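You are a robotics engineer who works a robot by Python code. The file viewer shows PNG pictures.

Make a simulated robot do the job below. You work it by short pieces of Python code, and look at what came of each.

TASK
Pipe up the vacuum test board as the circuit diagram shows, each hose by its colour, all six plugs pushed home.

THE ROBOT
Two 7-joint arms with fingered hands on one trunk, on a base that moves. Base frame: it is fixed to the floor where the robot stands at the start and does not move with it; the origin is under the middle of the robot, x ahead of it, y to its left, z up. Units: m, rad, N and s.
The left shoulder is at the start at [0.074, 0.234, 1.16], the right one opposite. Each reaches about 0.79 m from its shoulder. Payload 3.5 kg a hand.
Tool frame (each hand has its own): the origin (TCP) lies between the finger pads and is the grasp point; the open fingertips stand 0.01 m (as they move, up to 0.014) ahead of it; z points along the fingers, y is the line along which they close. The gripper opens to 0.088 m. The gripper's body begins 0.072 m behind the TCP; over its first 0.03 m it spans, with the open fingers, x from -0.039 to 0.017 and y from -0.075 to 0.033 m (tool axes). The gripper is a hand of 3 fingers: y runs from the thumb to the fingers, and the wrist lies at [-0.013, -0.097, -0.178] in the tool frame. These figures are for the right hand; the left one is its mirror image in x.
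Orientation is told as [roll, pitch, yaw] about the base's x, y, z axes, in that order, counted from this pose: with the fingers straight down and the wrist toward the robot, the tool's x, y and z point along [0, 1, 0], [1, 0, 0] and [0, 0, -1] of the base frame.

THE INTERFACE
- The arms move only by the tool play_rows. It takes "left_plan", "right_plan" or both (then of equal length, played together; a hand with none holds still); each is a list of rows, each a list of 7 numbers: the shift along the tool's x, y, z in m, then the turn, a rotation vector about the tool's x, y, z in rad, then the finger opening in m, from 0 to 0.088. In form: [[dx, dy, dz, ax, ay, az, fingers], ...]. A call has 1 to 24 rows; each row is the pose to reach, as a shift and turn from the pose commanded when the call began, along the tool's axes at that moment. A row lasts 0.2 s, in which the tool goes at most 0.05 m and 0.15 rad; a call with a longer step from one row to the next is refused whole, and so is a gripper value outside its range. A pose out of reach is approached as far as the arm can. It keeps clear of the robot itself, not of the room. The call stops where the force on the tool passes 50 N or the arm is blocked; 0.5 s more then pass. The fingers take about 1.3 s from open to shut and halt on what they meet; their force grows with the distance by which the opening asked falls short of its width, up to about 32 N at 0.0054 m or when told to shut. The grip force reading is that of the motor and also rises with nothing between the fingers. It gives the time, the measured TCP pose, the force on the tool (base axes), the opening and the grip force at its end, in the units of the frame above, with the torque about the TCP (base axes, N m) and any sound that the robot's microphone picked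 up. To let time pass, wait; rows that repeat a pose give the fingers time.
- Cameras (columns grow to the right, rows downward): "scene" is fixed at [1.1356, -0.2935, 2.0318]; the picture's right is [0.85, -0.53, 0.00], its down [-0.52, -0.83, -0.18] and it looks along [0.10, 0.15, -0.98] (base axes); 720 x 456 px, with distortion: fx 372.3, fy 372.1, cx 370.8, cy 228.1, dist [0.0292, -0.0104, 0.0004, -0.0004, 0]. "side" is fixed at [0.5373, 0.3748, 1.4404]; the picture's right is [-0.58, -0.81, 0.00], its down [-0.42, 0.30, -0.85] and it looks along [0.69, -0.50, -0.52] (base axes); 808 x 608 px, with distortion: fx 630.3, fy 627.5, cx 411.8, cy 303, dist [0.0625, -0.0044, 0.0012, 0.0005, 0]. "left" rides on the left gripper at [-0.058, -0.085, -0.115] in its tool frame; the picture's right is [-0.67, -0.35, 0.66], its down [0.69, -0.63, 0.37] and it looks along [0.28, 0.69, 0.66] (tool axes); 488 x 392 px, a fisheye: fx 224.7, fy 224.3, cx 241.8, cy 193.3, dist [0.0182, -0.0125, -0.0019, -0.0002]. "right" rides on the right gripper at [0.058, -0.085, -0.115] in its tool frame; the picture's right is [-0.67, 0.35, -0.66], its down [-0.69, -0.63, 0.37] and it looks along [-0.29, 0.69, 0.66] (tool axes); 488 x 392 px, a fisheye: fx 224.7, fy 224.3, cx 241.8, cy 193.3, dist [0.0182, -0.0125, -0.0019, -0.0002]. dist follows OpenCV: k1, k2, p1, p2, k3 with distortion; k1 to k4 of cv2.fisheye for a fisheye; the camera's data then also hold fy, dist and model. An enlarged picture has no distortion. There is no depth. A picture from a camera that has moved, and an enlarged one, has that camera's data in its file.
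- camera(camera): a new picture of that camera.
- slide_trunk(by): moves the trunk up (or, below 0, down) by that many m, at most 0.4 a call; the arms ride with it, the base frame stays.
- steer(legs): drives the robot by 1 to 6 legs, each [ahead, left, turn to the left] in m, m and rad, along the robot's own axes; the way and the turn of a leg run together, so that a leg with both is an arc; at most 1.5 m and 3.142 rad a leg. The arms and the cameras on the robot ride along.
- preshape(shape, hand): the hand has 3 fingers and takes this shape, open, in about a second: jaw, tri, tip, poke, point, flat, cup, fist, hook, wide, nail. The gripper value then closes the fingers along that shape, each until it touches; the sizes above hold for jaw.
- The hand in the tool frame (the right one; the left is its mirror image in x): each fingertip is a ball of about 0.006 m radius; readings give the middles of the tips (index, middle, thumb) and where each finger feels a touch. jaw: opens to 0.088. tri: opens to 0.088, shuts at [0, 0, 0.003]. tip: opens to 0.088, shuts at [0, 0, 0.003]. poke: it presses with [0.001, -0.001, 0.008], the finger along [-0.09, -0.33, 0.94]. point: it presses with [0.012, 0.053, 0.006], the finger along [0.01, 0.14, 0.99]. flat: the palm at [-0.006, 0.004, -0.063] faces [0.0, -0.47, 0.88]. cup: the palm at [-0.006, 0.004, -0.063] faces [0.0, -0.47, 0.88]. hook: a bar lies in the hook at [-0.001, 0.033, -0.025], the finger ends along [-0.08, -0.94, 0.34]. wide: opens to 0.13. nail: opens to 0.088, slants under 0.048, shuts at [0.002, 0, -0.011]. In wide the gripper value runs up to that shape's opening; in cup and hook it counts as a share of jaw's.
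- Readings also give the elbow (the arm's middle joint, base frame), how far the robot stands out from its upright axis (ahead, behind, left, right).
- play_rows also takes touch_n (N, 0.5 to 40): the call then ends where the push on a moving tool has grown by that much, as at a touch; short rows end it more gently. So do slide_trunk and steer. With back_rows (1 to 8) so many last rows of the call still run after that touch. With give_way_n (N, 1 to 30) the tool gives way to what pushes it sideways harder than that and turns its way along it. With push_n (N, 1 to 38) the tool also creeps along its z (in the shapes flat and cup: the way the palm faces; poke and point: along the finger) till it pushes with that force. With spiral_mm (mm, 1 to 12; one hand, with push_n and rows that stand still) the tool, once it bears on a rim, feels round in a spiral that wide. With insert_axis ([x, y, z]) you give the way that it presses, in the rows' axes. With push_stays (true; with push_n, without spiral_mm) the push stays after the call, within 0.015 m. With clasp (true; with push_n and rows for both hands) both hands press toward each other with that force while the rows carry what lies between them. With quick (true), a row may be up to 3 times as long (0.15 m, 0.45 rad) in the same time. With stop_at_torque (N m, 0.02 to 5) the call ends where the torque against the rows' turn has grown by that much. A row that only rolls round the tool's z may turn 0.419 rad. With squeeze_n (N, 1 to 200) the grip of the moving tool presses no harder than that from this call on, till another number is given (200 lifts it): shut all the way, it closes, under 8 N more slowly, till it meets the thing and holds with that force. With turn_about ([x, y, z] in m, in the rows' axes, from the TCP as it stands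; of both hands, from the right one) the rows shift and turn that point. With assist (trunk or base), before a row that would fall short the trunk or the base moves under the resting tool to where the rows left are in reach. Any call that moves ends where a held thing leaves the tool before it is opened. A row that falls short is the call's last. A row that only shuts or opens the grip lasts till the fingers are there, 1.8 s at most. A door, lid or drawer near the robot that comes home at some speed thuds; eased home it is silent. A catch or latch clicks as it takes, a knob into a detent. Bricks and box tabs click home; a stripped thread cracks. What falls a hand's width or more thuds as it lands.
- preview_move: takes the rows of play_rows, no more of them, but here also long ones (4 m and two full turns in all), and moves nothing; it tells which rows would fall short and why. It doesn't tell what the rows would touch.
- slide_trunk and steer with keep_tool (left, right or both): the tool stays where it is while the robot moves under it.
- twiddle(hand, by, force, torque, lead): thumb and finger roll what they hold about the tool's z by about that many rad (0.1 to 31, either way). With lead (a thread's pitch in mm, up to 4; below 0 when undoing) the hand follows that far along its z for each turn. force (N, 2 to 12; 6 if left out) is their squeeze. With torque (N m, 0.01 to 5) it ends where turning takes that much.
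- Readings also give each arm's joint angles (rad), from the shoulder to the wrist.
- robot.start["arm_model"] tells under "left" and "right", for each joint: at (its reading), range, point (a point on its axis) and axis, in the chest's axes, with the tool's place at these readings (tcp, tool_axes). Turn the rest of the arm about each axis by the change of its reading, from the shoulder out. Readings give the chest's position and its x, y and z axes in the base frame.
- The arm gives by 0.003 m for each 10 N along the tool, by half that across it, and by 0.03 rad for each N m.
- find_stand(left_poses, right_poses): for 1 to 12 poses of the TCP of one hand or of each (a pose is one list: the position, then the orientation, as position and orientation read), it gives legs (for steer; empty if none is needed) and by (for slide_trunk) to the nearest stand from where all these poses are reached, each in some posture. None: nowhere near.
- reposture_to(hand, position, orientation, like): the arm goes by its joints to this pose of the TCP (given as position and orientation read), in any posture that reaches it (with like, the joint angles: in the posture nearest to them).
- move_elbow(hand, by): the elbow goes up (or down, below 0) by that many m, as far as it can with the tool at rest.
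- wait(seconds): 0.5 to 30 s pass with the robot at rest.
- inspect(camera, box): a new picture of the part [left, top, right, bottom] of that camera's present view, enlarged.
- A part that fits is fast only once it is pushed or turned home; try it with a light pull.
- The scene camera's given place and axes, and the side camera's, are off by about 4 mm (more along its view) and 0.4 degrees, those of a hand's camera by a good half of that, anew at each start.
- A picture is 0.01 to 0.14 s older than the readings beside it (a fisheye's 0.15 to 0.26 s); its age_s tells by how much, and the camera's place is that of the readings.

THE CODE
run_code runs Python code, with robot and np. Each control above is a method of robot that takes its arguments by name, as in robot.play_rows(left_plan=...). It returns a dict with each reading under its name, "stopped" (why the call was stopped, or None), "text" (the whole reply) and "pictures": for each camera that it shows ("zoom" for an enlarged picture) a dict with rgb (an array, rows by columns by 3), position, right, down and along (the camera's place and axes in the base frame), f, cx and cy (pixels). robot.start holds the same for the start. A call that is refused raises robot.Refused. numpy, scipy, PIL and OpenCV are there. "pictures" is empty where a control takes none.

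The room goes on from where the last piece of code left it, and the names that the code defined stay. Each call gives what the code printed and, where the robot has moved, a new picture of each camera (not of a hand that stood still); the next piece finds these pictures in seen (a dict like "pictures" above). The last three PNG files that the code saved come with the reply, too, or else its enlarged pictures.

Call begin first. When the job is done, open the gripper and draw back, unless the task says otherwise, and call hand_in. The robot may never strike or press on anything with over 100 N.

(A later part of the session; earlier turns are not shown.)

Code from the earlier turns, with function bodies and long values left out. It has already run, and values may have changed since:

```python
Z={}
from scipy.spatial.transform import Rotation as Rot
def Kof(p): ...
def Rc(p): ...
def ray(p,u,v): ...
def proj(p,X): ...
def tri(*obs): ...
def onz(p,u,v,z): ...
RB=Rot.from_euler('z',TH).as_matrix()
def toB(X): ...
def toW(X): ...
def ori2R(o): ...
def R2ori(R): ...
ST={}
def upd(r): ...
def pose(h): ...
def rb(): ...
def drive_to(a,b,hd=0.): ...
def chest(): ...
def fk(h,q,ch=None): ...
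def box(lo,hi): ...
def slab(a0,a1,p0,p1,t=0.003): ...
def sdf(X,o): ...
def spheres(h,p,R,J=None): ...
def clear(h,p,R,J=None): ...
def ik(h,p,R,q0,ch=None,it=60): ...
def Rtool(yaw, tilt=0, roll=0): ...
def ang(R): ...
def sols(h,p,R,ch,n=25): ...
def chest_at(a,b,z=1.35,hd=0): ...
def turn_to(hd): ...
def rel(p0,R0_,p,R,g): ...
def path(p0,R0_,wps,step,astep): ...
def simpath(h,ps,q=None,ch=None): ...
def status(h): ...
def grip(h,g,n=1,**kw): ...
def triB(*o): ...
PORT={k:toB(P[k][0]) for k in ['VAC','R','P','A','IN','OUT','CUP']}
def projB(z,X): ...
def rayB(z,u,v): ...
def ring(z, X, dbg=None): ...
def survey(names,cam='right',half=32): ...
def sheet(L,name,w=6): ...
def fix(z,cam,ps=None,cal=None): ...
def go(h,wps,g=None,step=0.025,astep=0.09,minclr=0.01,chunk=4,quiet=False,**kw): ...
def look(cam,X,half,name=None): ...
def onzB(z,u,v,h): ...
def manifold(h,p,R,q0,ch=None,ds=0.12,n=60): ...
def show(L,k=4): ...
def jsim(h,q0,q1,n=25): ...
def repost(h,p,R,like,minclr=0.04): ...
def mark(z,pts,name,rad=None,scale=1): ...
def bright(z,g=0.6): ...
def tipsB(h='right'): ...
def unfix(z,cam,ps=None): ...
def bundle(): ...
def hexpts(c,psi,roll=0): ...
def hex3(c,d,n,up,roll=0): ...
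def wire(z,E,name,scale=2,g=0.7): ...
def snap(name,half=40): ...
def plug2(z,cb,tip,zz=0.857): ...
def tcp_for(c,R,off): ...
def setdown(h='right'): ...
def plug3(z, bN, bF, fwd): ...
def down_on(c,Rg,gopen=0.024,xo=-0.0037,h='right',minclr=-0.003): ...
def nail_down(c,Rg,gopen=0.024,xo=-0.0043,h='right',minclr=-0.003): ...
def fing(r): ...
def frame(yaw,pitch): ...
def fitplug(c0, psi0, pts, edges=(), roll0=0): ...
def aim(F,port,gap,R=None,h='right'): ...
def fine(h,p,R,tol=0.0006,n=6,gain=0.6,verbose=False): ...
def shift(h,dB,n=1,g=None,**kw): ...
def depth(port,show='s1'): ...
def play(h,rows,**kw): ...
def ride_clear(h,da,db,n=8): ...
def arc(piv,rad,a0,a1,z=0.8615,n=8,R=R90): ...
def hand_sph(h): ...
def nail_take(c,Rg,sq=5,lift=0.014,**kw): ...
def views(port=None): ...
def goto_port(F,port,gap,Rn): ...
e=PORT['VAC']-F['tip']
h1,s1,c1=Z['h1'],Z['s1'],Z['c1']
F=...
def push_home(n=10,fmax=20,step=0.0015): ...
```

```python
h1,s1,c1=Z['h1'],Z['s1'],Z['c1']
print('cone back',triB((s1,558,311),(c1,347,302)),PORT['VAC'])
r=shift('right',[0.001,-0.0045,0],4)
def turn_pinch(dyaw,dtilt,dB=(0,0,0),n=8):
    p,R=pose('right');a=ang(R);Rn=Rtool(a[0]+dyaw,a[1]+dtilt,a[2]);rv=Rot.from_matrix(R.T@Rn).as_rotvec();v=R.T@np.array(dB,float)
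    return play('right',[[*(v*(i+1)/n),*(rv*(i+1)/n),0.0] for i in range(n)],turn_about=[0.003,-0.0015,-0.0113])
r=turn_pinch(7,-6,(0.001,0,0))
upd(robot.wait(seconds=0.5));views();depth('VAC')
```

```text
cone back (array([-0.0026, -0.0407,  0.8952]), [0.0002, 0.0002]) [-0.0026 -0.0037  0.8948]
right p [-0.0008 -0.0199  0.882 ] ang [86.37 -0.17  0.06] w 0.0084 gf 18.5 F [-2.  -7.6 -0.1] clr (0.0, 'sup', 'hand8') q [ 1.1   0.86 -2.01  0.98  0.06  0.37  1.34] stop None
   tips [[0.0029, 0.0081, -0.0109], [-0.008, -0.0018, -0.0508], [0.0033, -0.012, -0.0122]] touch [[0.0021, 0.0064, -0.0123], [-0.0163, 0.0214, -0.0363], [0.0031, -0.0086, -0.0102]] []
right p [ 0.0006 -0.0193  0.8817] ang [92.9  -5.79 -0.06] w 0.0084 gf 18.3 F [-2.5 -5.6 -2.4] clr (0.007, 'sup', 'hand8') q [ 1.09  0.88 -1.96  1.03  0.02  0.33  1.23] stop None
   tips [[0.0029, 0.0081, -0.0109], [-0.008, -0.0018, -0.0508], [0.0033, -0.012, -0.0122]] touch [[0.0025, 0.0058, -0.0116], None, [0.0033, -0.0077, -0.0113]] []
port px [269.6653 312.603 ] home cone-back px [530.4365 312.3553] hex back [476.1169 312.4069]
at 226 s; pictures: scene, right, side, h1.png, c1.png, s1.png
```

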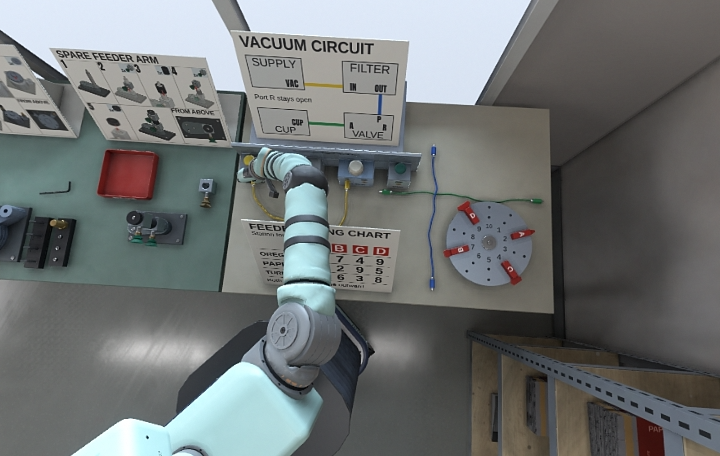

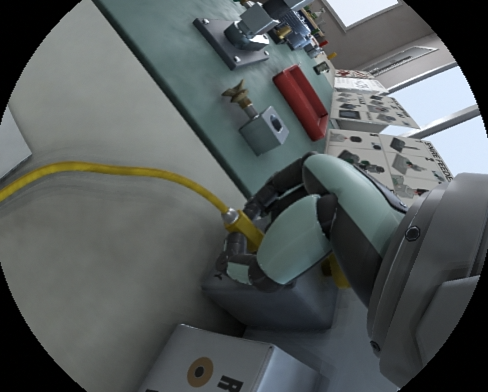

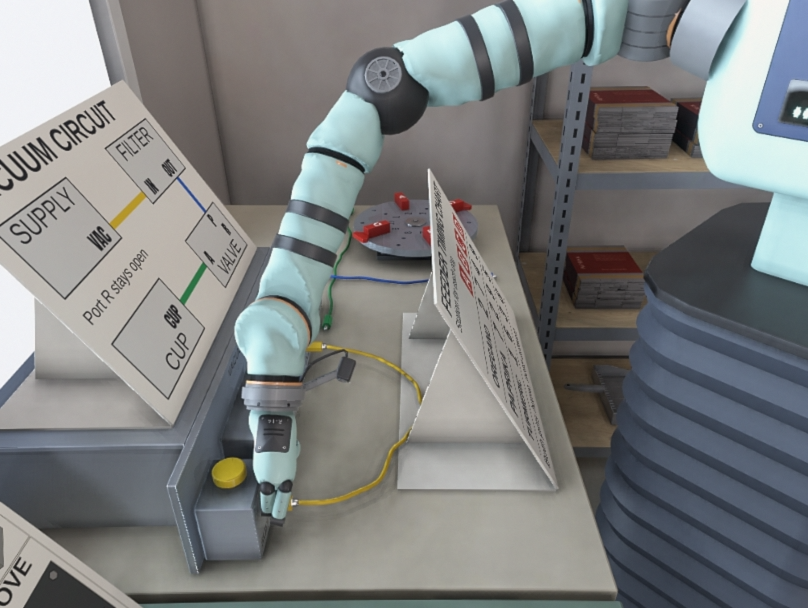

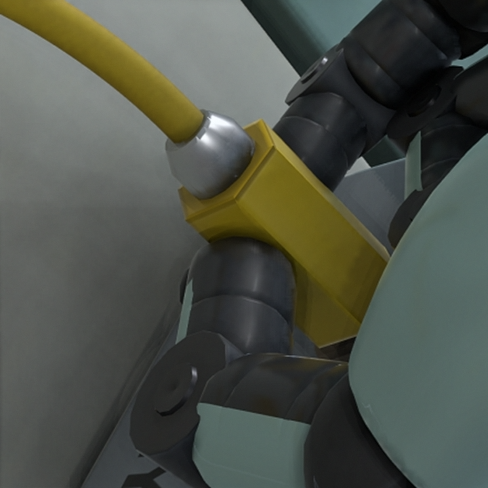

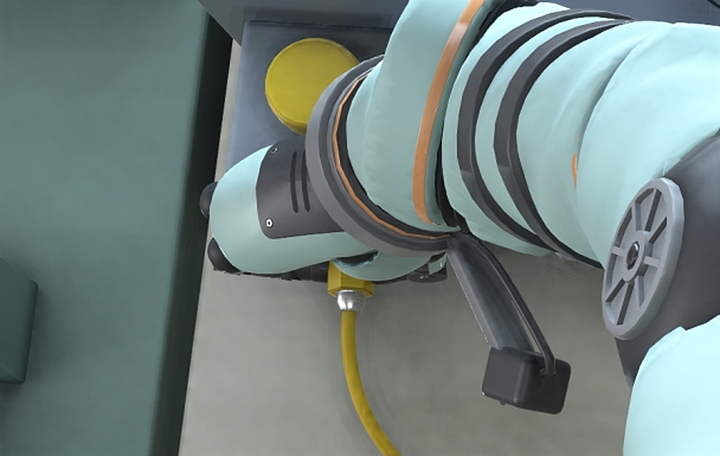

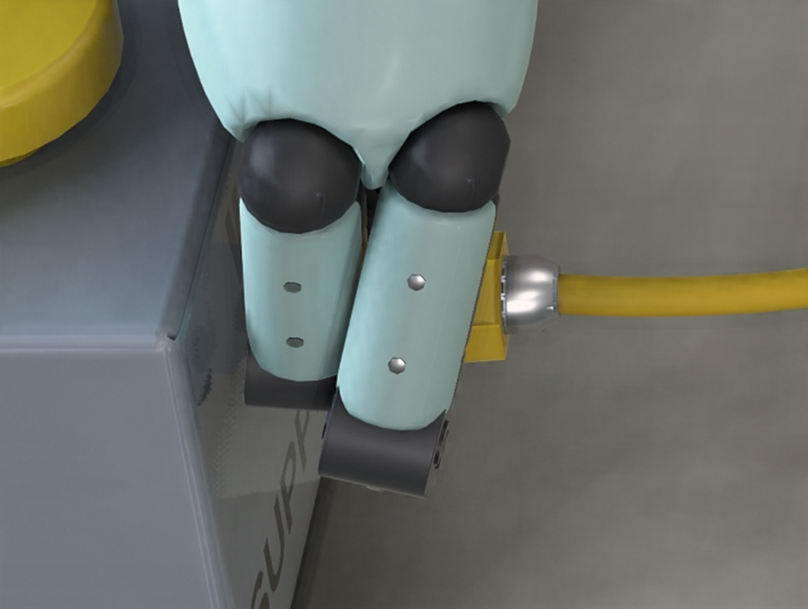

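```python
r=shift('right',[-0.002,0,-0.0012],3)
r=push_home(n=8)
upd(robot.wait(seconds=0.5));views();depth('VAC')
```

```text
right p [-0.0007 -0.0184  0.8819] ang [93.07 -5.9  -0.34] w 0.0079 gf 18.1 F [-0.4 -4.1 -1. ] clr (0.007, 'sup', 'hand8') q [ 1.09  0.88 -1.97  1.02  0.01  0.33  1.23] stop None
   tips [[0.0033, 0.0078, -0.0106], [-0.008, -0.0018, -0.0508], [0.0033, -0.012, -0.0122]] touch [[0.0023, 0.0054, -0.0109], None, [0.0026, -0.0087, -0.011]] []
0 [-0.0011 -0.0181  0.8819] [ 0.8 -6.8 -0.7] T [ 0.07  0.02 -0.02] w 0.0079 [[0.0022, 0.0062, -0.0108], None, [0.0029, -0.0079, -0.0113]] [] None
1 [-0.0011 -0.0188  0.8811] [ 2.2 -8.5  0.3] T [ 0.06  0.02 -0.06] w 0.008 [[0.0025, 0.0059, -0.0122], None, [0.0032, -0.008, -0.0108]] [] None
2 [-0.0012 -0.0157  0.8815] [  2.4 -10.4  -0.1] T [ 0.08  0.01 -0.01] w 0.008 [[0.0033, 0.0062, -0.0124], None, [0.0032, -0.008, -0.0112]] [] None
3 [-0.0019 -0.0158  0.8805] [  1.4 -12.6  -0.4] T [ 0.14 -0.01 -0.03] w 0.008 [[0.0029, 0.006, -0.0122], None, [0.0033, -0.0085, -0.0111]] [] None
4 [-0.0014 -0.0141  0.8815] [  1.4 -13.4   0.3] T [ 0.17 -0.01  0.01] w 0.0079 [[0.0027, 0.0059, -0.0119], [-0.0148, 0.0193, -0.0246], [0.0035, -0.0083, -0.0118]] ['heard: snap'] None
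port px [269.6653 312.603 ] home cone-back px [530.4365 312.3553] hex back [476.1169 312.4069]
at 231 s; pictures: scene, right, side, h1.png, c1.png, s1.png
```

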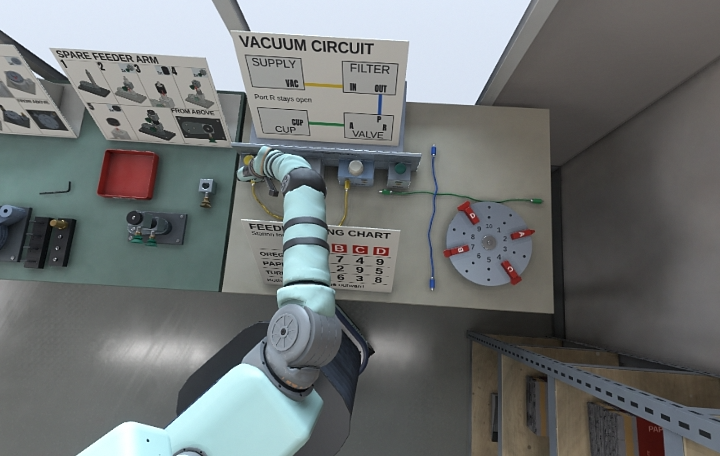

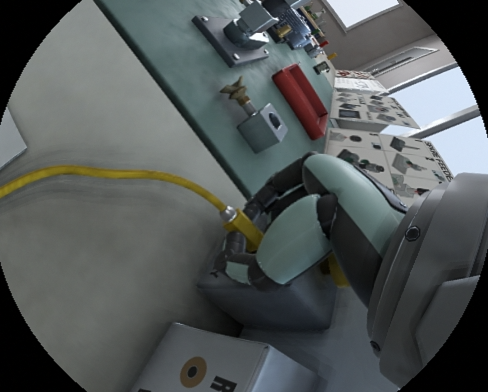

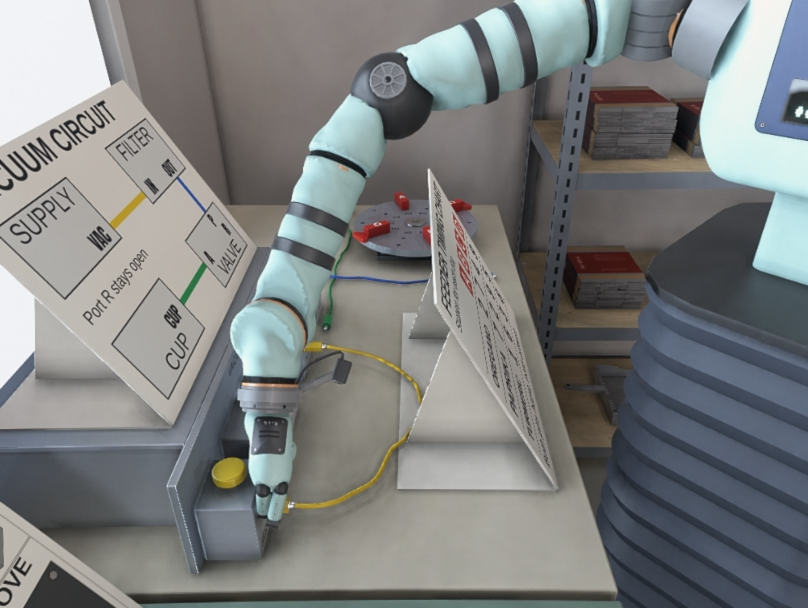

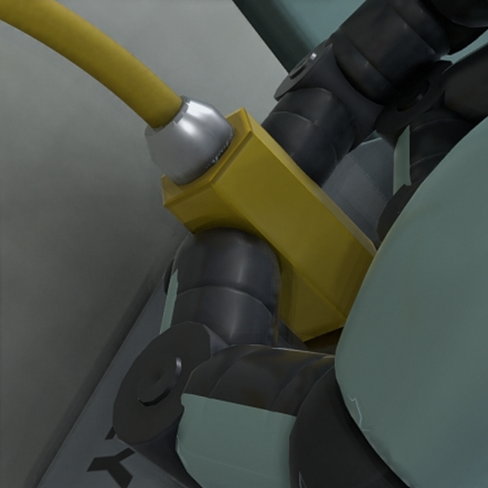

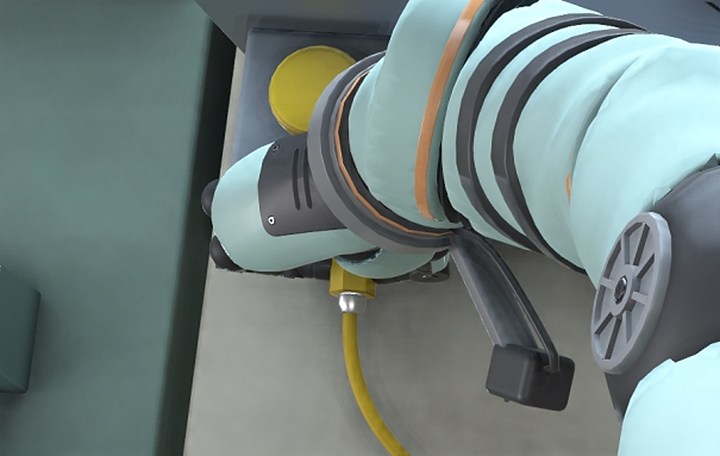

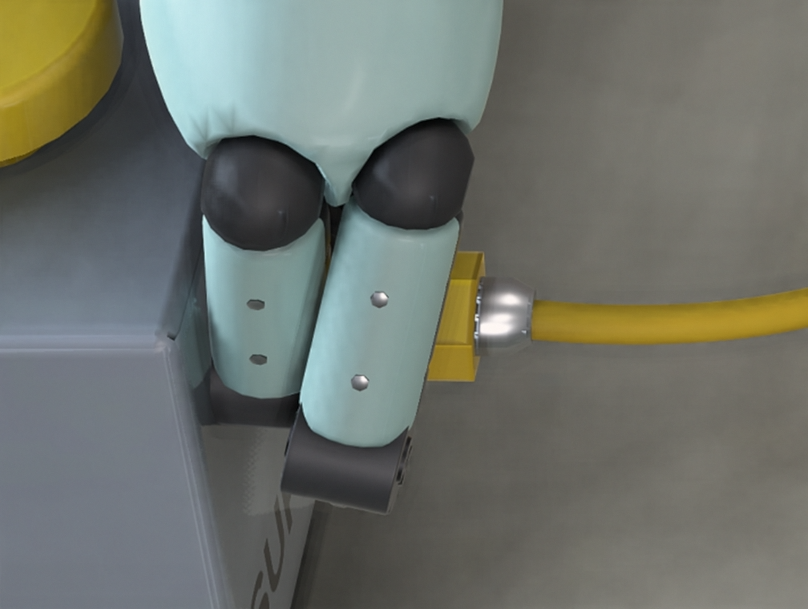

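```python
def finish(port,up=0.045,gopen=0.026):
    p,R=pose('right')
    def st(d):
        v=R.T@np.array([0,d,0]);r=upd(robot.play_rows(right_plan=[[*map(float,v*k/3),0,0,0,0.0] for k in(1,2,3,3,3)]));f=RB.T@np.array(r.get('right_mean force',r['right_force']));print(pose('right')[0],np.round(f,1),[l for l in r['text'].split('\n') if 'heard' in l]);return f[1]
    f=st(-0.006)
    for i in range(6):
        if f>2.5: break
        f=st(-0.0015)
    depth(port,'s0');st(0.002)
    play('right',[[0,0,0,0,0,0,gopen]]*2)
    shift('right',[0,-0.012,0.004],3)
    p,R=pose('right');go('right',[(p+[0,-0.012,up],Rtool(90,0))],step=0.01,chunk=8,minclr=-0.002)
    upd(robot.wait(seconds=0.5));depth(port,'s1')
finish('VAC')
```

```text
[-0.0019 -0.0156  0.8821] [ 2.1 -3.8 -0.2] []
[-0.0006 -0.0175  0.8822] [ 0.1 -2.1 -0.1] []
[-0.0001 -0.0167  0.8807] [0.8 1.8 0.7] []
[-0.0013 -0.0178  0.8819] [2.8 3.8 0.8] []
port px [269.6653 312.603 ] home cone-back px [530.4365 312.3553] hex back [476.1169 312.4069]
[-0.0014 -0.0171  0.8821] [ 1.5  1.2 -0.2] []
right p [-0.002  -0.018   0.8822] ang [93.19 -5.9  -0.23] w 0.0266 gf 0.0 F [-1.2  0.3  0.4] clr (0.006, 'sup', 'hand8') q [ 1.09  0.88 -1.96  1.02  0.01  0.33  1.23] stop None
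   tips [[0.0027, 0.0187, -0.0106], [-0.0076, -0.0031, -0.0401], [0.0011, -0.0198, -0.0122]] touch None []
right p [-0.0012 -0.0302  0.8867] ang [93.19 -6.02 -0.23] w 0.0265 gf 0.1 F [ 0.3 -0.4 -0.2] clr (0.019, 'sup', 'hand8') q [ 1.1   0.91 -1.97  1.12  0.03  0.26  1.24] stop None
   tips [[0.0027, 0.0187, -0.0106], [-0.0076, -0.0031, -0.0401], [0.0011, -0.0198, -0.0122]] touch None []
right p [-0.0007 -0.0415  0.9298] ang [89.98  0.11  0.  ] w 0.0265 gf 0.0 F [0.2 0.6 0.9] clr (0.041, 'k1', 'hand8') q [ 1.26  0.99 -2.1   1.27  0.06  0.28  1.38] stop None
  least clearance (0.041, 'k1', 'hand8')
port px [269.6653 312.603 ] home cone-back px [530.4365 312.3553] hex back [476.1169 312.4069]
at 241 s; pictures: scene, right, side, s0.png, s1.png
```

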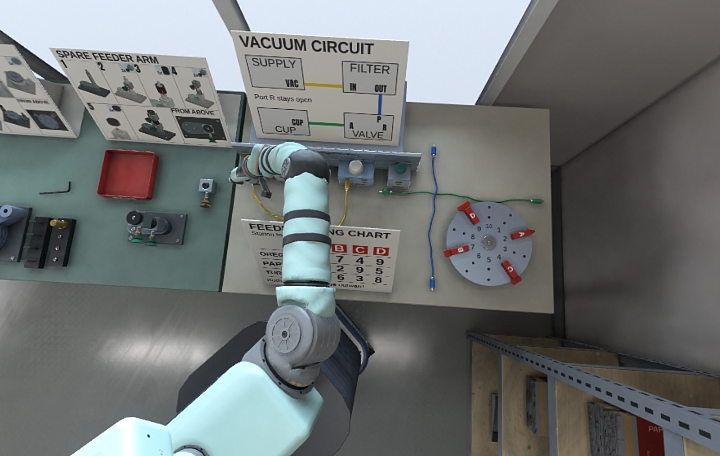

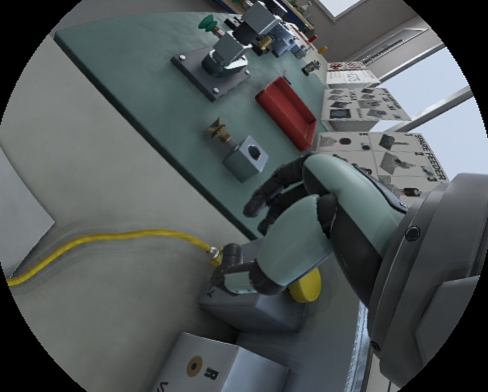

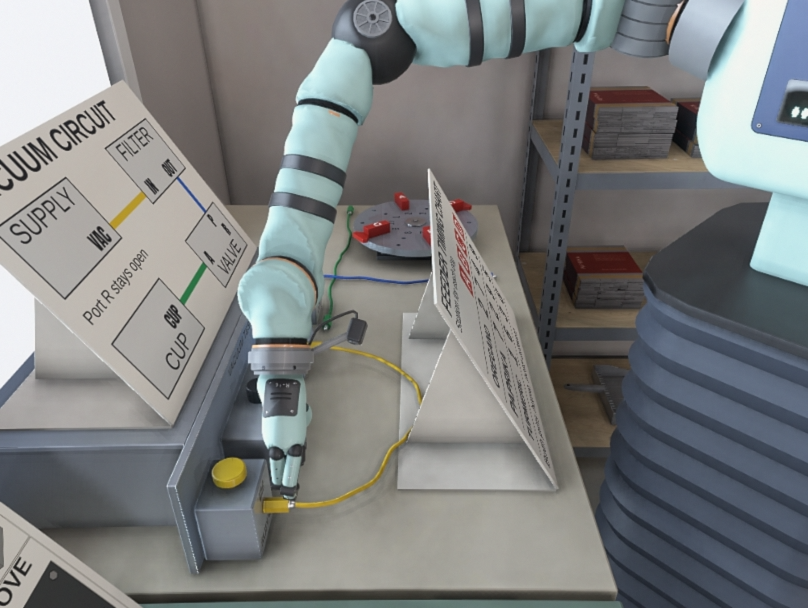

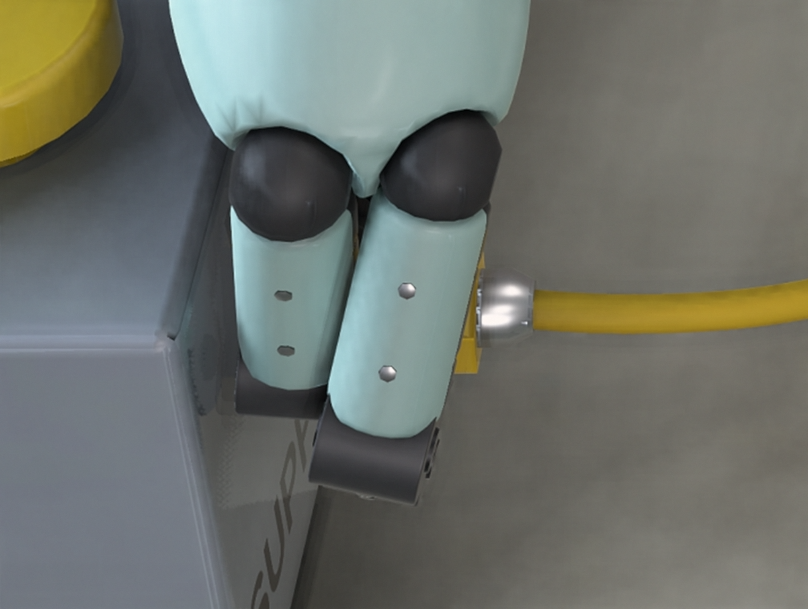

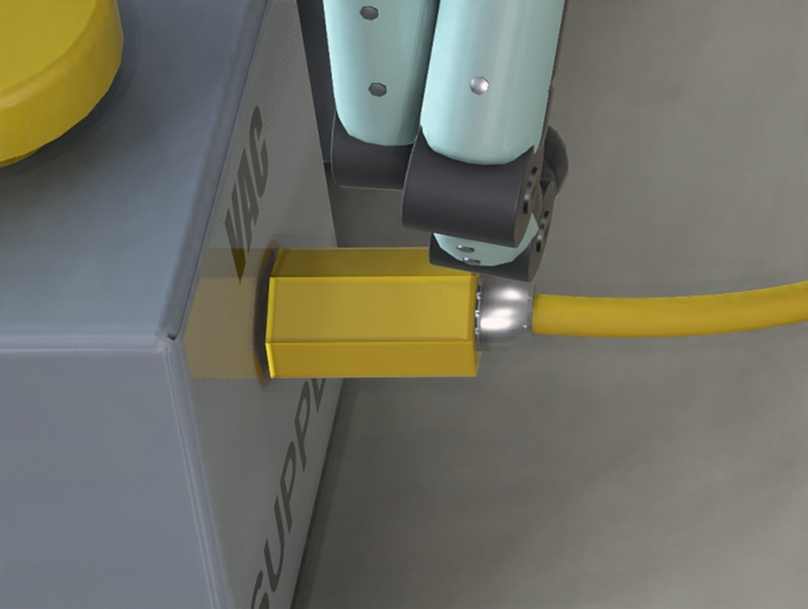

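```python
cases=[('bfar',[0.572,0.131,0.845],Rtool(90)),('P',[0.1375,-0.02,0.883],Rtool(90)),('OUT',[0.3494,-0.02,0.883],Rtool(90)),('CUP',[0.457,-0.02,0.883],Rtool(90)),('g0',[0.55,-0.08,0.845],Rtool(10)),('g120',[0.47,-0.06,0.845],Rtool(120))]
q0=np.array(ST['right_joint angles'])
for hd,bb in((45,-0.61),(65,-0.60),(80,-0.59)):
  for cz in(1.352,1.30):
    for aa in(0.45,0.55):
      out=[]
      for nm,p,R in cases:
        ch=chest_at(aa,bb,cz,hd);q,ok=ik('right',np.array(p),R,q0,ch)
        out.append((nm,(round(q[3],2),clear('right',np.array(p),R,fk('right',q,ch)[2])[:2]) if ok else None))
      print(hd,cz,aa,out)
look('scene',[0.6,0.1,0.857],30,'c1');look('scene',[0.6,-0.28,0.857],30,'c2')
```

```text
45 1.352 0.45 [('bfar', None), ('P', None), ('OUT', (np.float64(1.06), (0.001, 'k3'))), ('CUP', (np.float64(1.22), (0.002, 'cup'))), ('g0', (np.float64(1.76), (0.035, 'disc'))), ('g120', (np.float64(1.0), (0.013, 'cup')))]
45 1.352 0.55 [('bfar', None), ('P', None), ('OUT', (np.float64(0.69), (0.001, 'k3'))), ('CUP', (np.float64(1.08), (0.002, 'cup'))), ('g0', (np.float64(1.67), (0.035, 'disc'))), ('g120', (np.float64(0.82), (0.013, 'cup')))]
45 1.3 0.45 [('bfar', None), ('P', None), ('OUT', (np.float64(1.26), (0.001, 'k3'))), ('CUP', (np.float64(1.4), (0.002, 'cup'))), ('g0', (np.float64(1.94), (0.035, 'disc'))), ('g120', (np.float64(1.23), (0.013, 'cup')))]
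45 1.3 0.55 [('bfar', None), ('P', None), ('OUT', (np.float64(0.97), (0.001, 'k3'))), ('CUP', (np.float64(1.28), (0.002, 'cup'))), ('g0', (np.float64(1.86), (0.035, 'disc'))), ('g120', (np.float64(1.08), (0.013, 'cup')))]
65 1.352 0.45 [('bfar', None), ('P', (np.float64(0.88), (0.002, 'valve'))), ('OUT', (np.float64(1.45), (0.001, 'k3'))), ('CUP', (np.float64(1.48), (0.002, 'cup'))), ('g0', (np.float64(1.89), (0.035, 'disc'))), ('g120', (np.float64(1.32), (0.013, 'cup')))]
65 1.352 0.55 [('bfar', None), ('P', None), ('OUT', (np.float64(1.28), (0.001, 'k3'))), ('CUP', (np.float64(1.45), (0.002, 'cup'))), ('g0', (np.float64(1.88), (0.035, 'disc'))), ('g120', (np.float64(1.27), (0.013, 'cup')))]
65 1.3 0.45 [('bfar', None), ('P', (np.float64(1.1), (0.002, 'valve'))), ('OUT', (np.float64(1.61), (0.001, 'k3'))), ('CUP', (np.float64(1.65), (0.002, 'cup'))), ('g0', None), ('g120', (np.float64(1.51), (0.013, 'cup')))]
65 1.3 0.55 [('bfar', (np.float64(0.25), (0.052, 'board'))), ('P', None), ('OUT', (np.float64(1.45), (0.001, 'k3'))), ('CUP', (np.float64(1.62), (0.002, 'cup'))), ('g0', (np.float64(2.07), (0.035, 'disc'))), ('g120', (np.float64(1.47), (0.013, 'cup')))]
80 1.352 0.45 [('bfar', None), ('P', (np.float64(1.25), (0.002, 'valve'))), ('OUT', (np.float64(1.57), (0.001, 'k3'))), ('CUP', (np.float64(1.53), (0.002, 'cup'))), ('g0', (np.float64(1.89), (0.035, 'disc'))), ('g120', (np.float64(1.39), (0.013, 'cup')))]
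80 1.352 0.55 [('bfar', None), ('P', (np.float64(0.8), (0.002, 'valve'))), ('OUT', (np.float64(1.49), (0.001, 'k3'))), ('CUP', (np.float64(1.57), (0.002, 'cup'))), ('g0', (np.float64(1.95), (0.035, 'disc'))), ('g120', (np.float64(1.42), (0.013, 'cup')))]
80 1.3 0.45 [('bfar', None), ('P', (np.float64(1.43), (0.002, 'valve'))), ('OUT', (np.float64(1.71), (0.001, 'k3'))), ('CUP', (np.float64(1.69), (0.002, 'cup'))), ('g0', (np.float64(2.07), (0.035, 'disc'))), ('g120', (np.float64(1.57), (0.013, 'cup')))]
80 1.3 0.55 [('bfar', (np.float64(0.66), (0.052, 'board'))), ('P', (np.float64(1.04), (0.002, 'valve'))), ('OUT', (np.float64(1.65), (0.001, 'k3'))), ('CUP', (np.float64(1.71), (0.002, 'cup'))), ('g0', (np.float64(2.14), (0.035, 'disc'))), ('g120', (np.float64(1.61), (0.013, 'cup')))]
at 241 s; pictures: c1.png, c2.png
```

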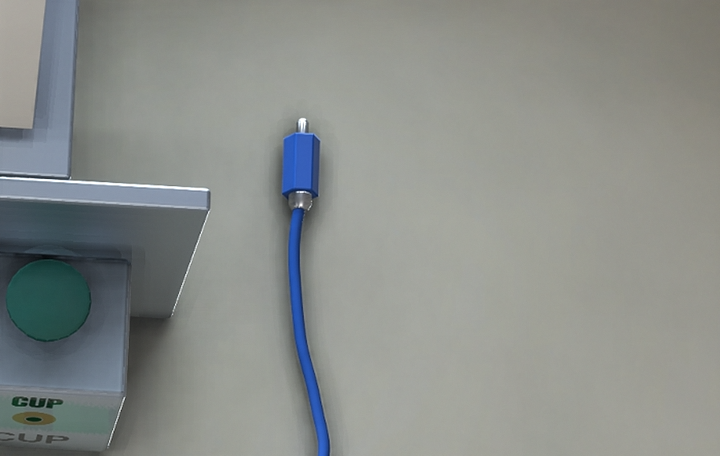

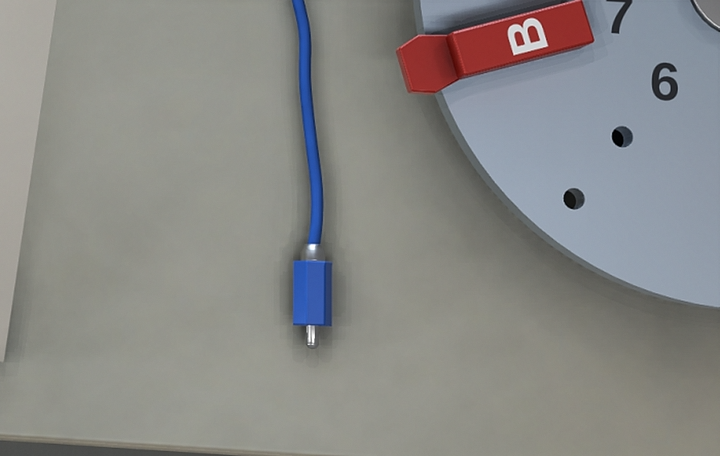

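```python
r=go('right',[([0.02,-0.055,1.0],Rtool(85,0)),([0.05,-0.06,1.23],Rtool(75,0))],chunk=6)
if r:
    r=upd(robot.steer(legs=[drive_to(0.25,-0.68)])); print(r['stopped'],rb())
    r=upd(robot.steer(legs=[drive_to(0.53,-0.68)])); print(r['stopped'],rb());status('right')
    r=upd(robot.steer(legs=[turn_to(80)])); print(r['stopped'],rb());status('right')
    r=upd(robot.slide_trunk(by=-0.05));print(r['stopped'],chest(),r['stands out']);status('right')
```

```text
right p [ 0.0512 -0.0611  1.2281] ang [75.08 -0.17 -0.23] w 0.0265 gf 0.2 F [-0.3 -0.5 -0.2] clr (0.185, 'chart', 'hand9') q [ 2.35  1.52 -2.58  1.92 -1.16  0.52  2.85] stop None
  least clearance (0.072, 'chart', 'hand6')
None (array([ 0.2488, -0.6829]), np.float64(0.7914606601795651))
None (array([ 0.5346, -0.6779]), np.float64(0.8004606601795654))
right p [ 0.4402 -0.1257  1.2298] ang [75.14 -0.11 -0.06] w 0.0265 gf 0.0 F [-0.1 -0.4  0. ] clr (0.158, 'chart', 'hand9') q [ 2.35  1.52 -2.58  1.92 -1.18  0.52  2.87] stop None
None (array([ 0.5369, -0.6794]), np.float64(1.4014606601795654))
right p [ 0.1402 -0.2769  1.2289] ang [109.69   0.06   0.11] w 0.0265 gf 0.1 F [0.3 0.3 0.1] clr (0.164, 'chart', 'hand9') q [ 2.35  1.52 -2.58  1.92 -1.18  0.52  2.87] stop None
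None (array([ 0.5555, -0.6809,  1.2999]), array([[-0.9857, -0.167 , -0.0202],
       [ 0.1671, -0.986 ,  0.0041],
       [-0.0206,  0.0007,  0.9998]])) [0.581, 0.262, 0.503, 0.583]
right p [ 0.1419 -0.2762  1.1796] ang [109.69  -0.06   0.11] w 0.0265 gf 0.0 F [-0.7 -0.6 -0.6] clr (0.121, 'chart', 'hand9') q [ 1.84  1.69 -1.88  1.97 -1.53  0.8   2.97] stop None
at 253 s; pictures: scene, right, left, side
```

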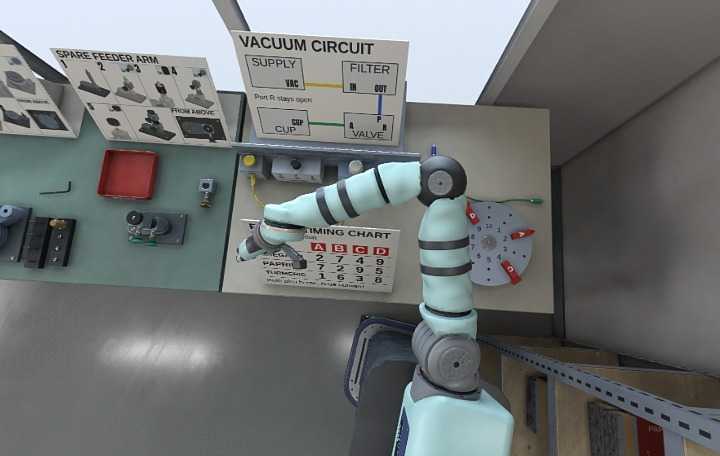

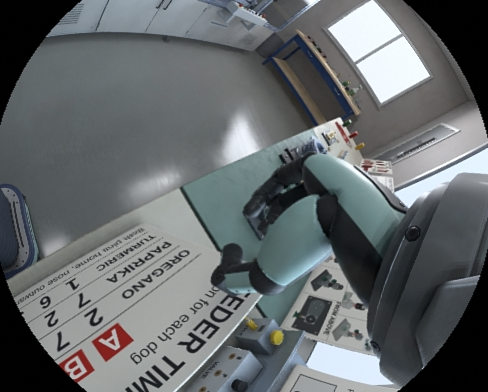

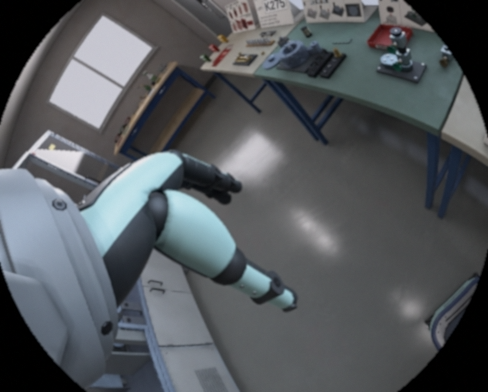

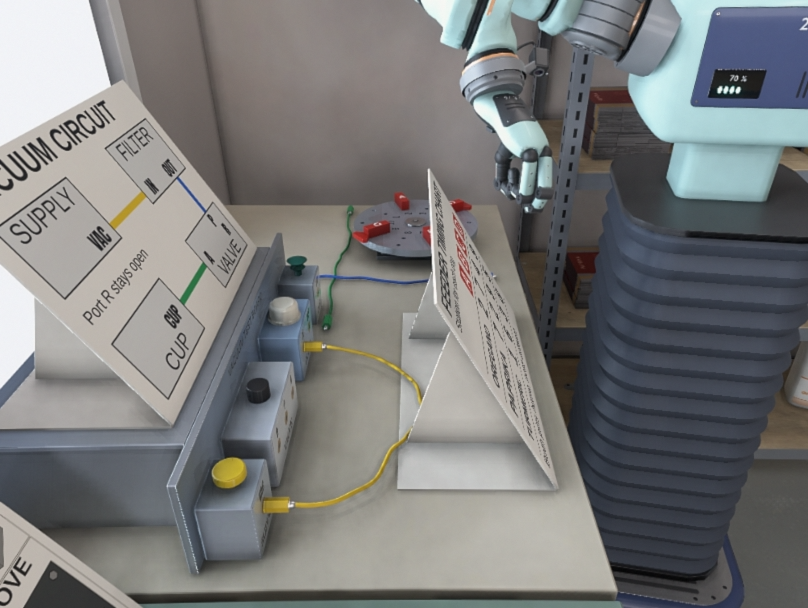

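```python
sd=fix(seen['side'],'side');sc=fix(seen['scene'],'scene')
print(onzB(sd,617,195,1.03),onzB(sd,611,165,1.03),onzB(sd,660,230,1.03),onzB(sc,385,362,1.03))
print(ride_clear('right',0,0.085))
r=upd(robot.steer(legs=[drive_to(0.535,-0.597)])); print(r['stopped'],rb());status('right')
c_b1,psi_b1=plug2(Z['c1'],(297,209),(303,118))
pg=tcp_for(c_b1,Rtool(psi_b1),[-0.0043,0,-0.011])
L=manifold('right',pg,Rtool(psi_b1),[0.9,1.6,-1.9,0.66,0,0.6,0.9]);show(L,5)
```

```text
[ 0.562 -0.522  1.03 ] [ 0.7192 -0.554   1.03  ] [ 0.4162 -0.5469  1.03  ] [ 0.4391 -0.5192  1.03  ]
(0.094, 'chart', 'hand8')
None (array([ 0.5342, -0.5992]), np.float64(1.3994606601795652))
right p [ 0.1394 -0.1895  1.1763] ang [109.75   0.11  -0.17] w 0.0265 gf 0.1 F [ 0.2  1.9 -0.2] clr (0.09, 'chart', 'hand8') q [ 1.84  1.69 -1.89  1.97 -1.53  0.79  2.97] stop None
len 0.04217497503677098 c [0.5698 0.1292 0.857 ] psi 88.32609660735184
[-0.15  0.72  1.37  0.74 -2.77  1.8   0.87] [ 0.63 -0.14  1.09] (0.047, 'board', 'hand8')
[-0.28  0.77  1.05  0.73 -2.33  1.63  1.01] [ 0.66 -0.14  1.11] (0.047, 'board', 'hand8')
[-0.4   0.86  0.74  0.73 -1.89  1.44  1.1 ] [ 0.68 -0.13  1.13] (0.047, 'board', 'hand8')
[-0.49  0.98  0.41  0.72 -1.44  1.26  1.12] [ 0.69 -0.12  1.15] (0.047, 'board', 'hand8')
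[-0.53  1.1   0.08  0.72 -0.98  1.13  1.06] [ 0.69 -0.11  1.18] (0.047, 'board', 'hand8')
[-0.51  1.23 -0.27  0.72 -0.54  1.06  0.93] [ 0.68 -0.09  1.2 ] (0.047, 'board', 'hand8')
[-0.43  1.33 -0.66  0.73 -0.13  1.05  0.78] [ 0.66 -0.08  1.22] (0.047, 'board', 'hand8')
[-0.27  1.4  -1.08  0.74  0.23  1.1   0.63] [ 0.64 -0.07  1.22] (0.047, 'board', 'hand8')
[-0.07  1.43 -1.54  0.74  0.52  1.18  0.5 ] [ 0.62 -0.06  1.23] (0.047, 'board', 'hand8')
[ 0.14  1.41 -2.    0.74  0.78  1.3   0.39] [ 0.59 -0.06  1.22] (0.047, 'board', 'hand8')
[ 0.32  1.33 -2.47  0.73  1.05  1.46  0.3 ] [ 0.57 -0.06  1.21] (0.047, 'board', 'hand8')
at 254 s; pictures: scene, right, left, side
```

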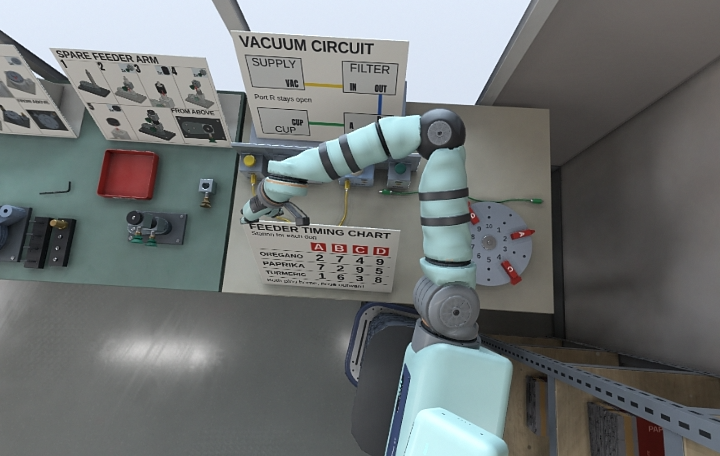

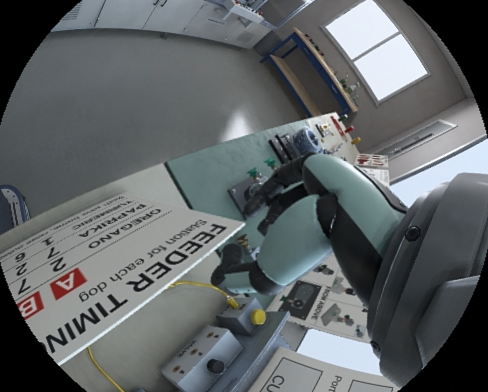

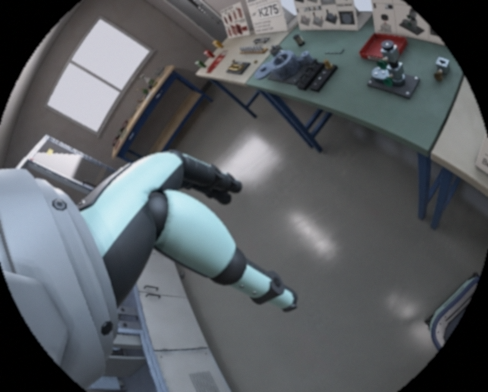

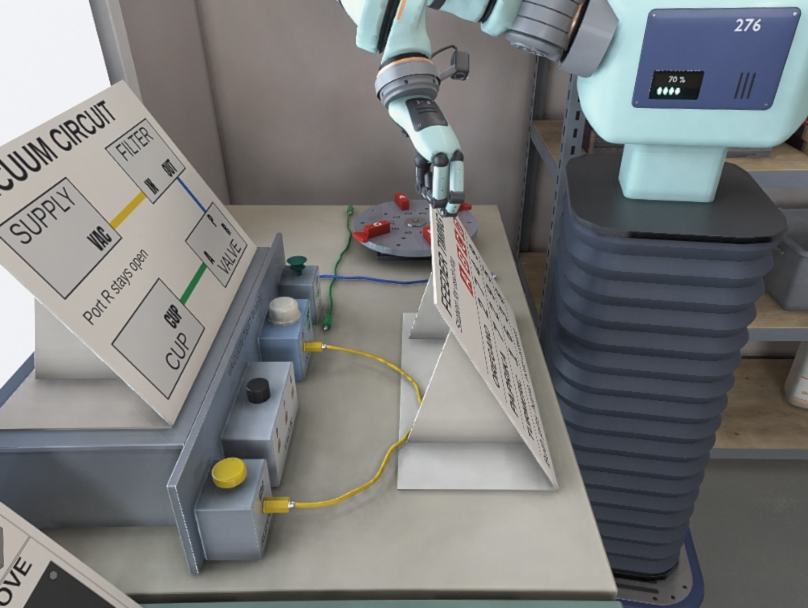

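```python
W=[([0.2,-0.07,1.17],Rtool(120)),([0.42,-0.02,1.07],Rtool(115)),([0.57,0.07,1.0],Rtool(95)),([0.578,0.115,0.90],Rtool(88))]
print(simpath('right',path(*pose('right'),W,0.025,0.09)))
r=go('right',W,minclr=0.025)
upd(robot.wait(seconds=0.5))
look('right',c_b1,50,'h1')
```

```text
((0.024, 'board', 'hand8'), 6, array([ 2.33,  2.53, -2.53,  1.06, -1.2 ,  1.12,  1.22]))
HALT at 24 of 29 clearance (0.024, 'board', 'hand8') 0 [ 0.58  1.63 -2.52  1.09  0.85  1.38  0.21]
right p [0.5666 0.0716 1.0002] ang [94.91  0.17  0.06] w 0.0265 gf 0.1 F [0.9 0.1 0.1] clr (0.054, 'board', 'hand8') q [ 1.06  2.1  -2.52  1.41  0.28  1.08  0.48] stop None
at 264 s; pictures: scene, right, left, side, h1.png
```

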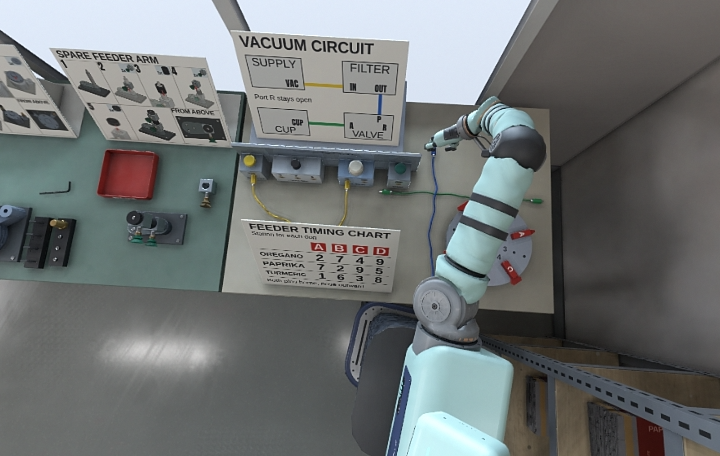

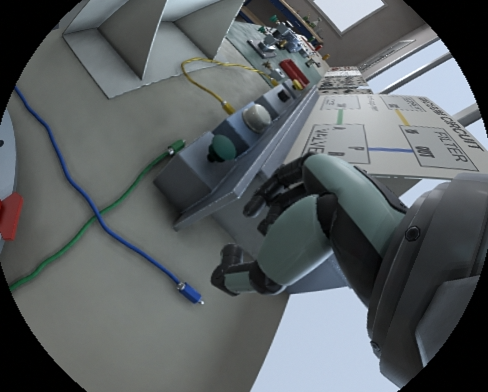

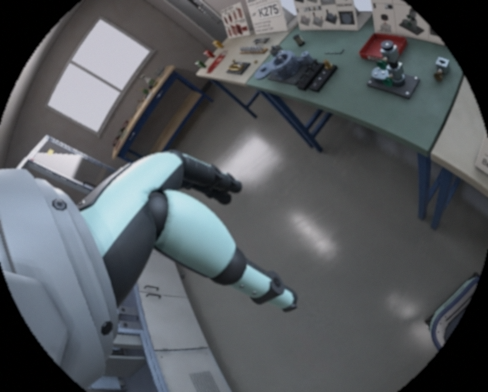

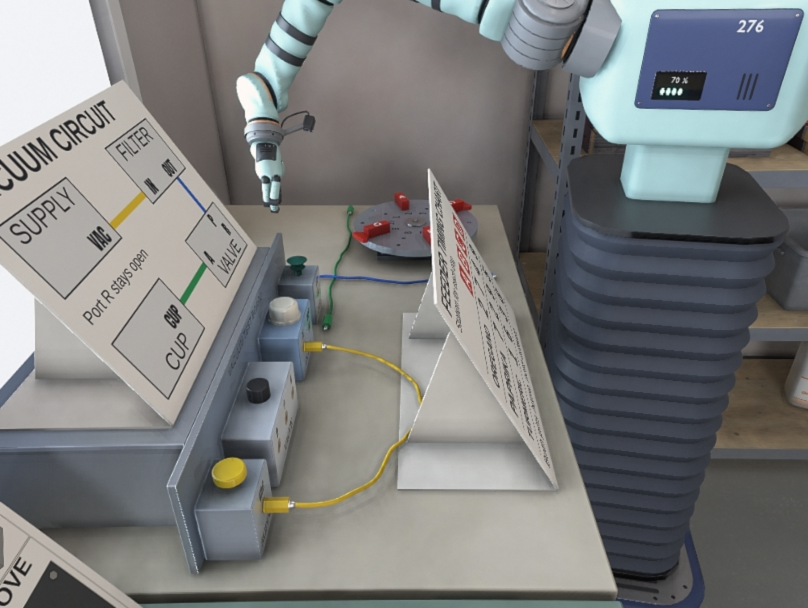

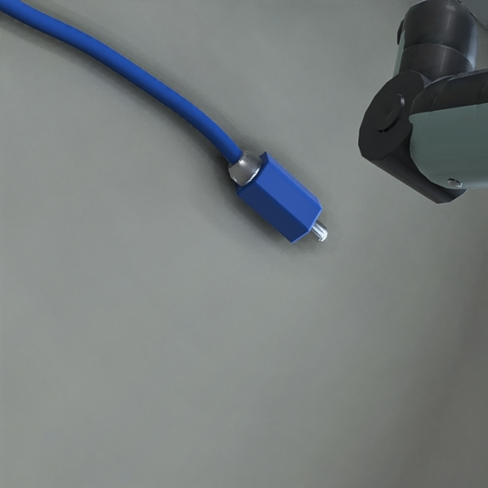

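```python
plug2(Z['h1'],(237,159),(325,238))
r=go('right',[([0.59,0.10,0.98],Rtool(90)),([0.588,0.118,0.93],Rtool(88)),([0.574,0.118,0.885],Rtool(88))],minclr=0.02)
upd(robot.wait(seconds=0.5))
look('right',c_b1,45,'h1')
```

```text
len 0.04219983578935262 c [0.5687 0.1277 0.857 ] psi 90.01777649006887
right p [0.5745 0.1186 0.8855] ang [87.86 -0.06 -0.06] w 0.0265 gf 0.0 F [-0.5  0.2 -0.1] clr (0.043, 'board', 'hand8') q [ 0.28  1.54 -2.18  0.93  0.83  1.34  0.3 ] stop None
  least clearance (0.043, 'board', 'hand8')
at 268 s; pictures: scene, right, side, h1.png
```

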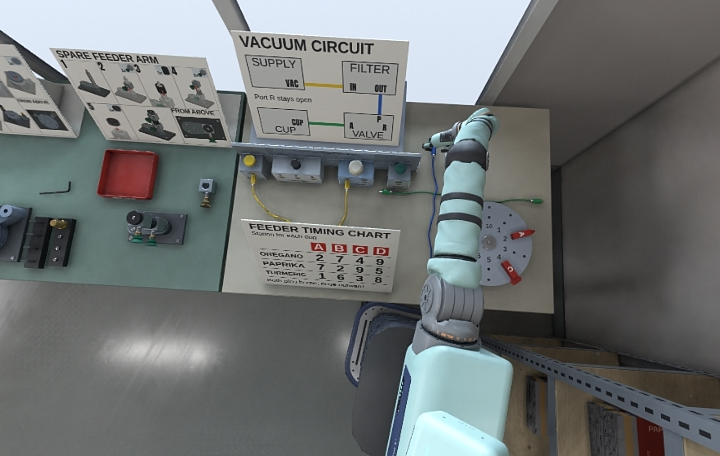

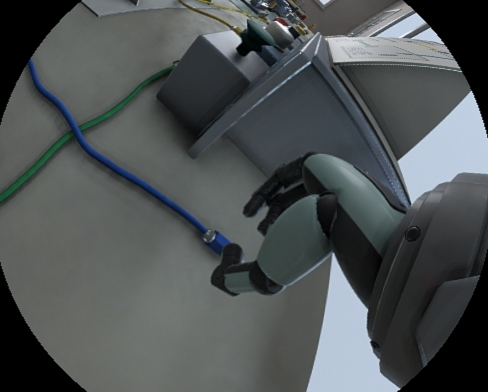

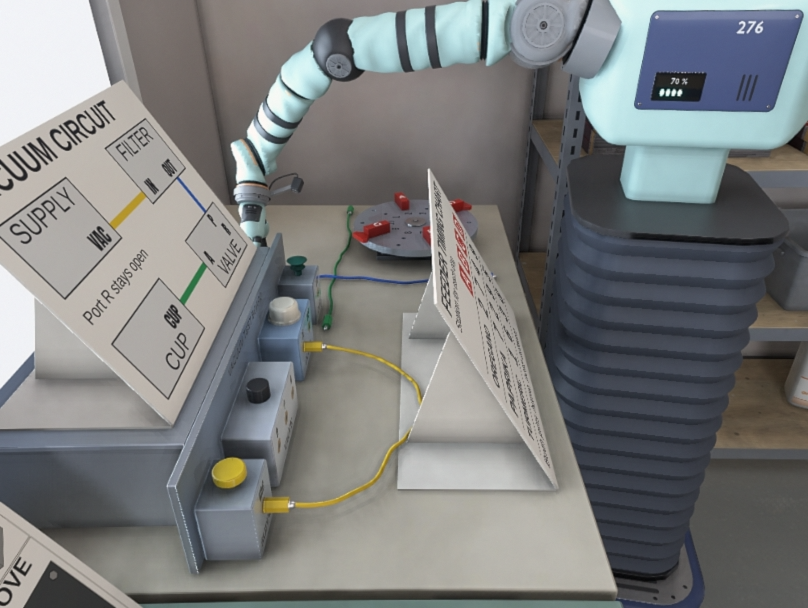

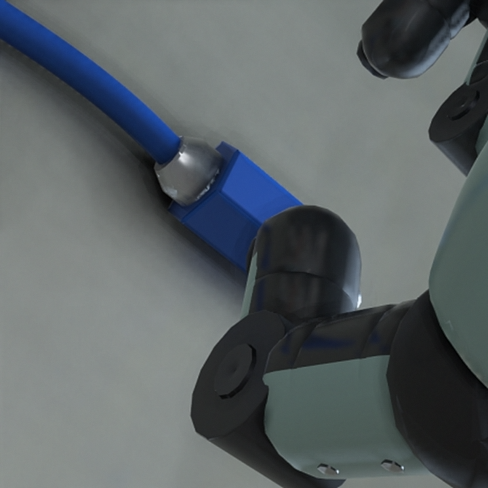

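```python
c,psi=plug3(Z['h1'],(219,190),(238,153),(262,224));print(onzB(Z['h1'],173,156,0.857))
c=np.array([(c[0]+0.5690)/2,c[1]*0.7+0.1280*0.3,0.857]);print(c)
r=nail_take(c,Rtool(89.5),xo=-0.0052,minclr=0.01)
```

```text
[0.5691 0.1309 0.857 ] 91.27512162919918 0.007263913489341013
[0.5693 0.111  0.857 ]
[0.569 0.13  0.857]
right p [0.5686 0.1253 0.8549] ang [89.12  0.11  0.06] w 0.0238 gf 0.1 F [ 0.2 -0.1 -1.2] clr (0.046, 'board', 'hand8') q [ 0.17  1.39 -2.1   0.69  0.81  1.38  0.38] stop None
STOPPED stopped in row 9 (right hand): the force on the tool changed by as much as was asked; the commanded pose now lies on the row's line, as far along as the tool got
right p [0.5684 0.1267 0.8461] ang [89.81  0.11 -0.06] w 0.024 gf 0.0 F [-0.  -0.5  2. ] clr (0.047, 'board', 'hand8') q [ 0.14  1.34 -2.1   0.6   0.81  1.4   0.4 ] stop stopped in row 9 (right hand): the force on the tool changed by as much as was asked; the commanded pose now lies on the row's line, as far along as the tool got
aim [0.5685 0.1248 0.846 ]
right p [0.5681 0.1267 0.8461] ang [89.69  0.11 -0.11] w 0.0237 gf 0.0 F [ 1.  -0.2  2.2] clr (0.047, 'board', 'hand8') q [ 0.14  1.34 -2.1   0.6   0.81  1.4   0.41] stop None
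   tips [[0.0014, 0.0176, -0.0116], [-0.0072, -0.0034, -0.0382], [0.0012, -0.0192, -0.0121]] touch [[0.0051, 0.0144, -0.0048], None, None] []
right p [0.5691 0.1266 0.8447] ang [89.69  0.11 -0.06] w 0.0128 gf 5.0 F [0.2 0.  3.3] clr (0.048, 'board', 'hand8') q [ 0.14  1.33 -2.1   0.59  0.81  1.4   0.41] stop None
   tips [[0.002, 0.0114, -0.0106], [-0.0066, -0.0033, -0.0472], [0.002, -0.0143, -0.0125]] touch [[0.0034, 0.0089, -0.0099], None, [0.0013, -0.0092, -0.0098]] []
right p [0.5704 0.1258 0.8585] ang [89.81  0.11 -0.06] w 0.0121 gf 5.2 F [-0.5 -0.2  0.4] clr (0.047, 'board', 'hand8') q [ 0.17  1.4  -2.09  0.7   0.79  1.38  0.38] stop None
  least clearance (0.047, 'board', 'hand8')
   w 0.0121 tips [0.002, 0.0114, -0.0106] [0.002, -0.0143, -0.0125] touch [[0.002, 0.007, -0.0128], None, [0.0015, -0.009, -0.013]] t 276.5
right p [0.5703 0.1256 0.8584] ang [89.69  0.11 -0.06] w 0.0096 gf 5.5 F [ 0.3  0.6 -0.7] clr (0.047, 'board', 'hand8') q [ 0.17  1.4  -2.09  0.7   0.79  1.38  0.38] stop None
   tips [[0.0029, 0.0095, -0.0096], [-0.0066, -0.0033, -0.0472], [0.0022, -0.0131, -0.0114]] touch [[0.0032, 0.0065, -0.0117], None, [0.0018, -0.008, -0.0116]] []
at 281 s; pictures: scene, right, side, h0.png, h1.png, s1.png
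```

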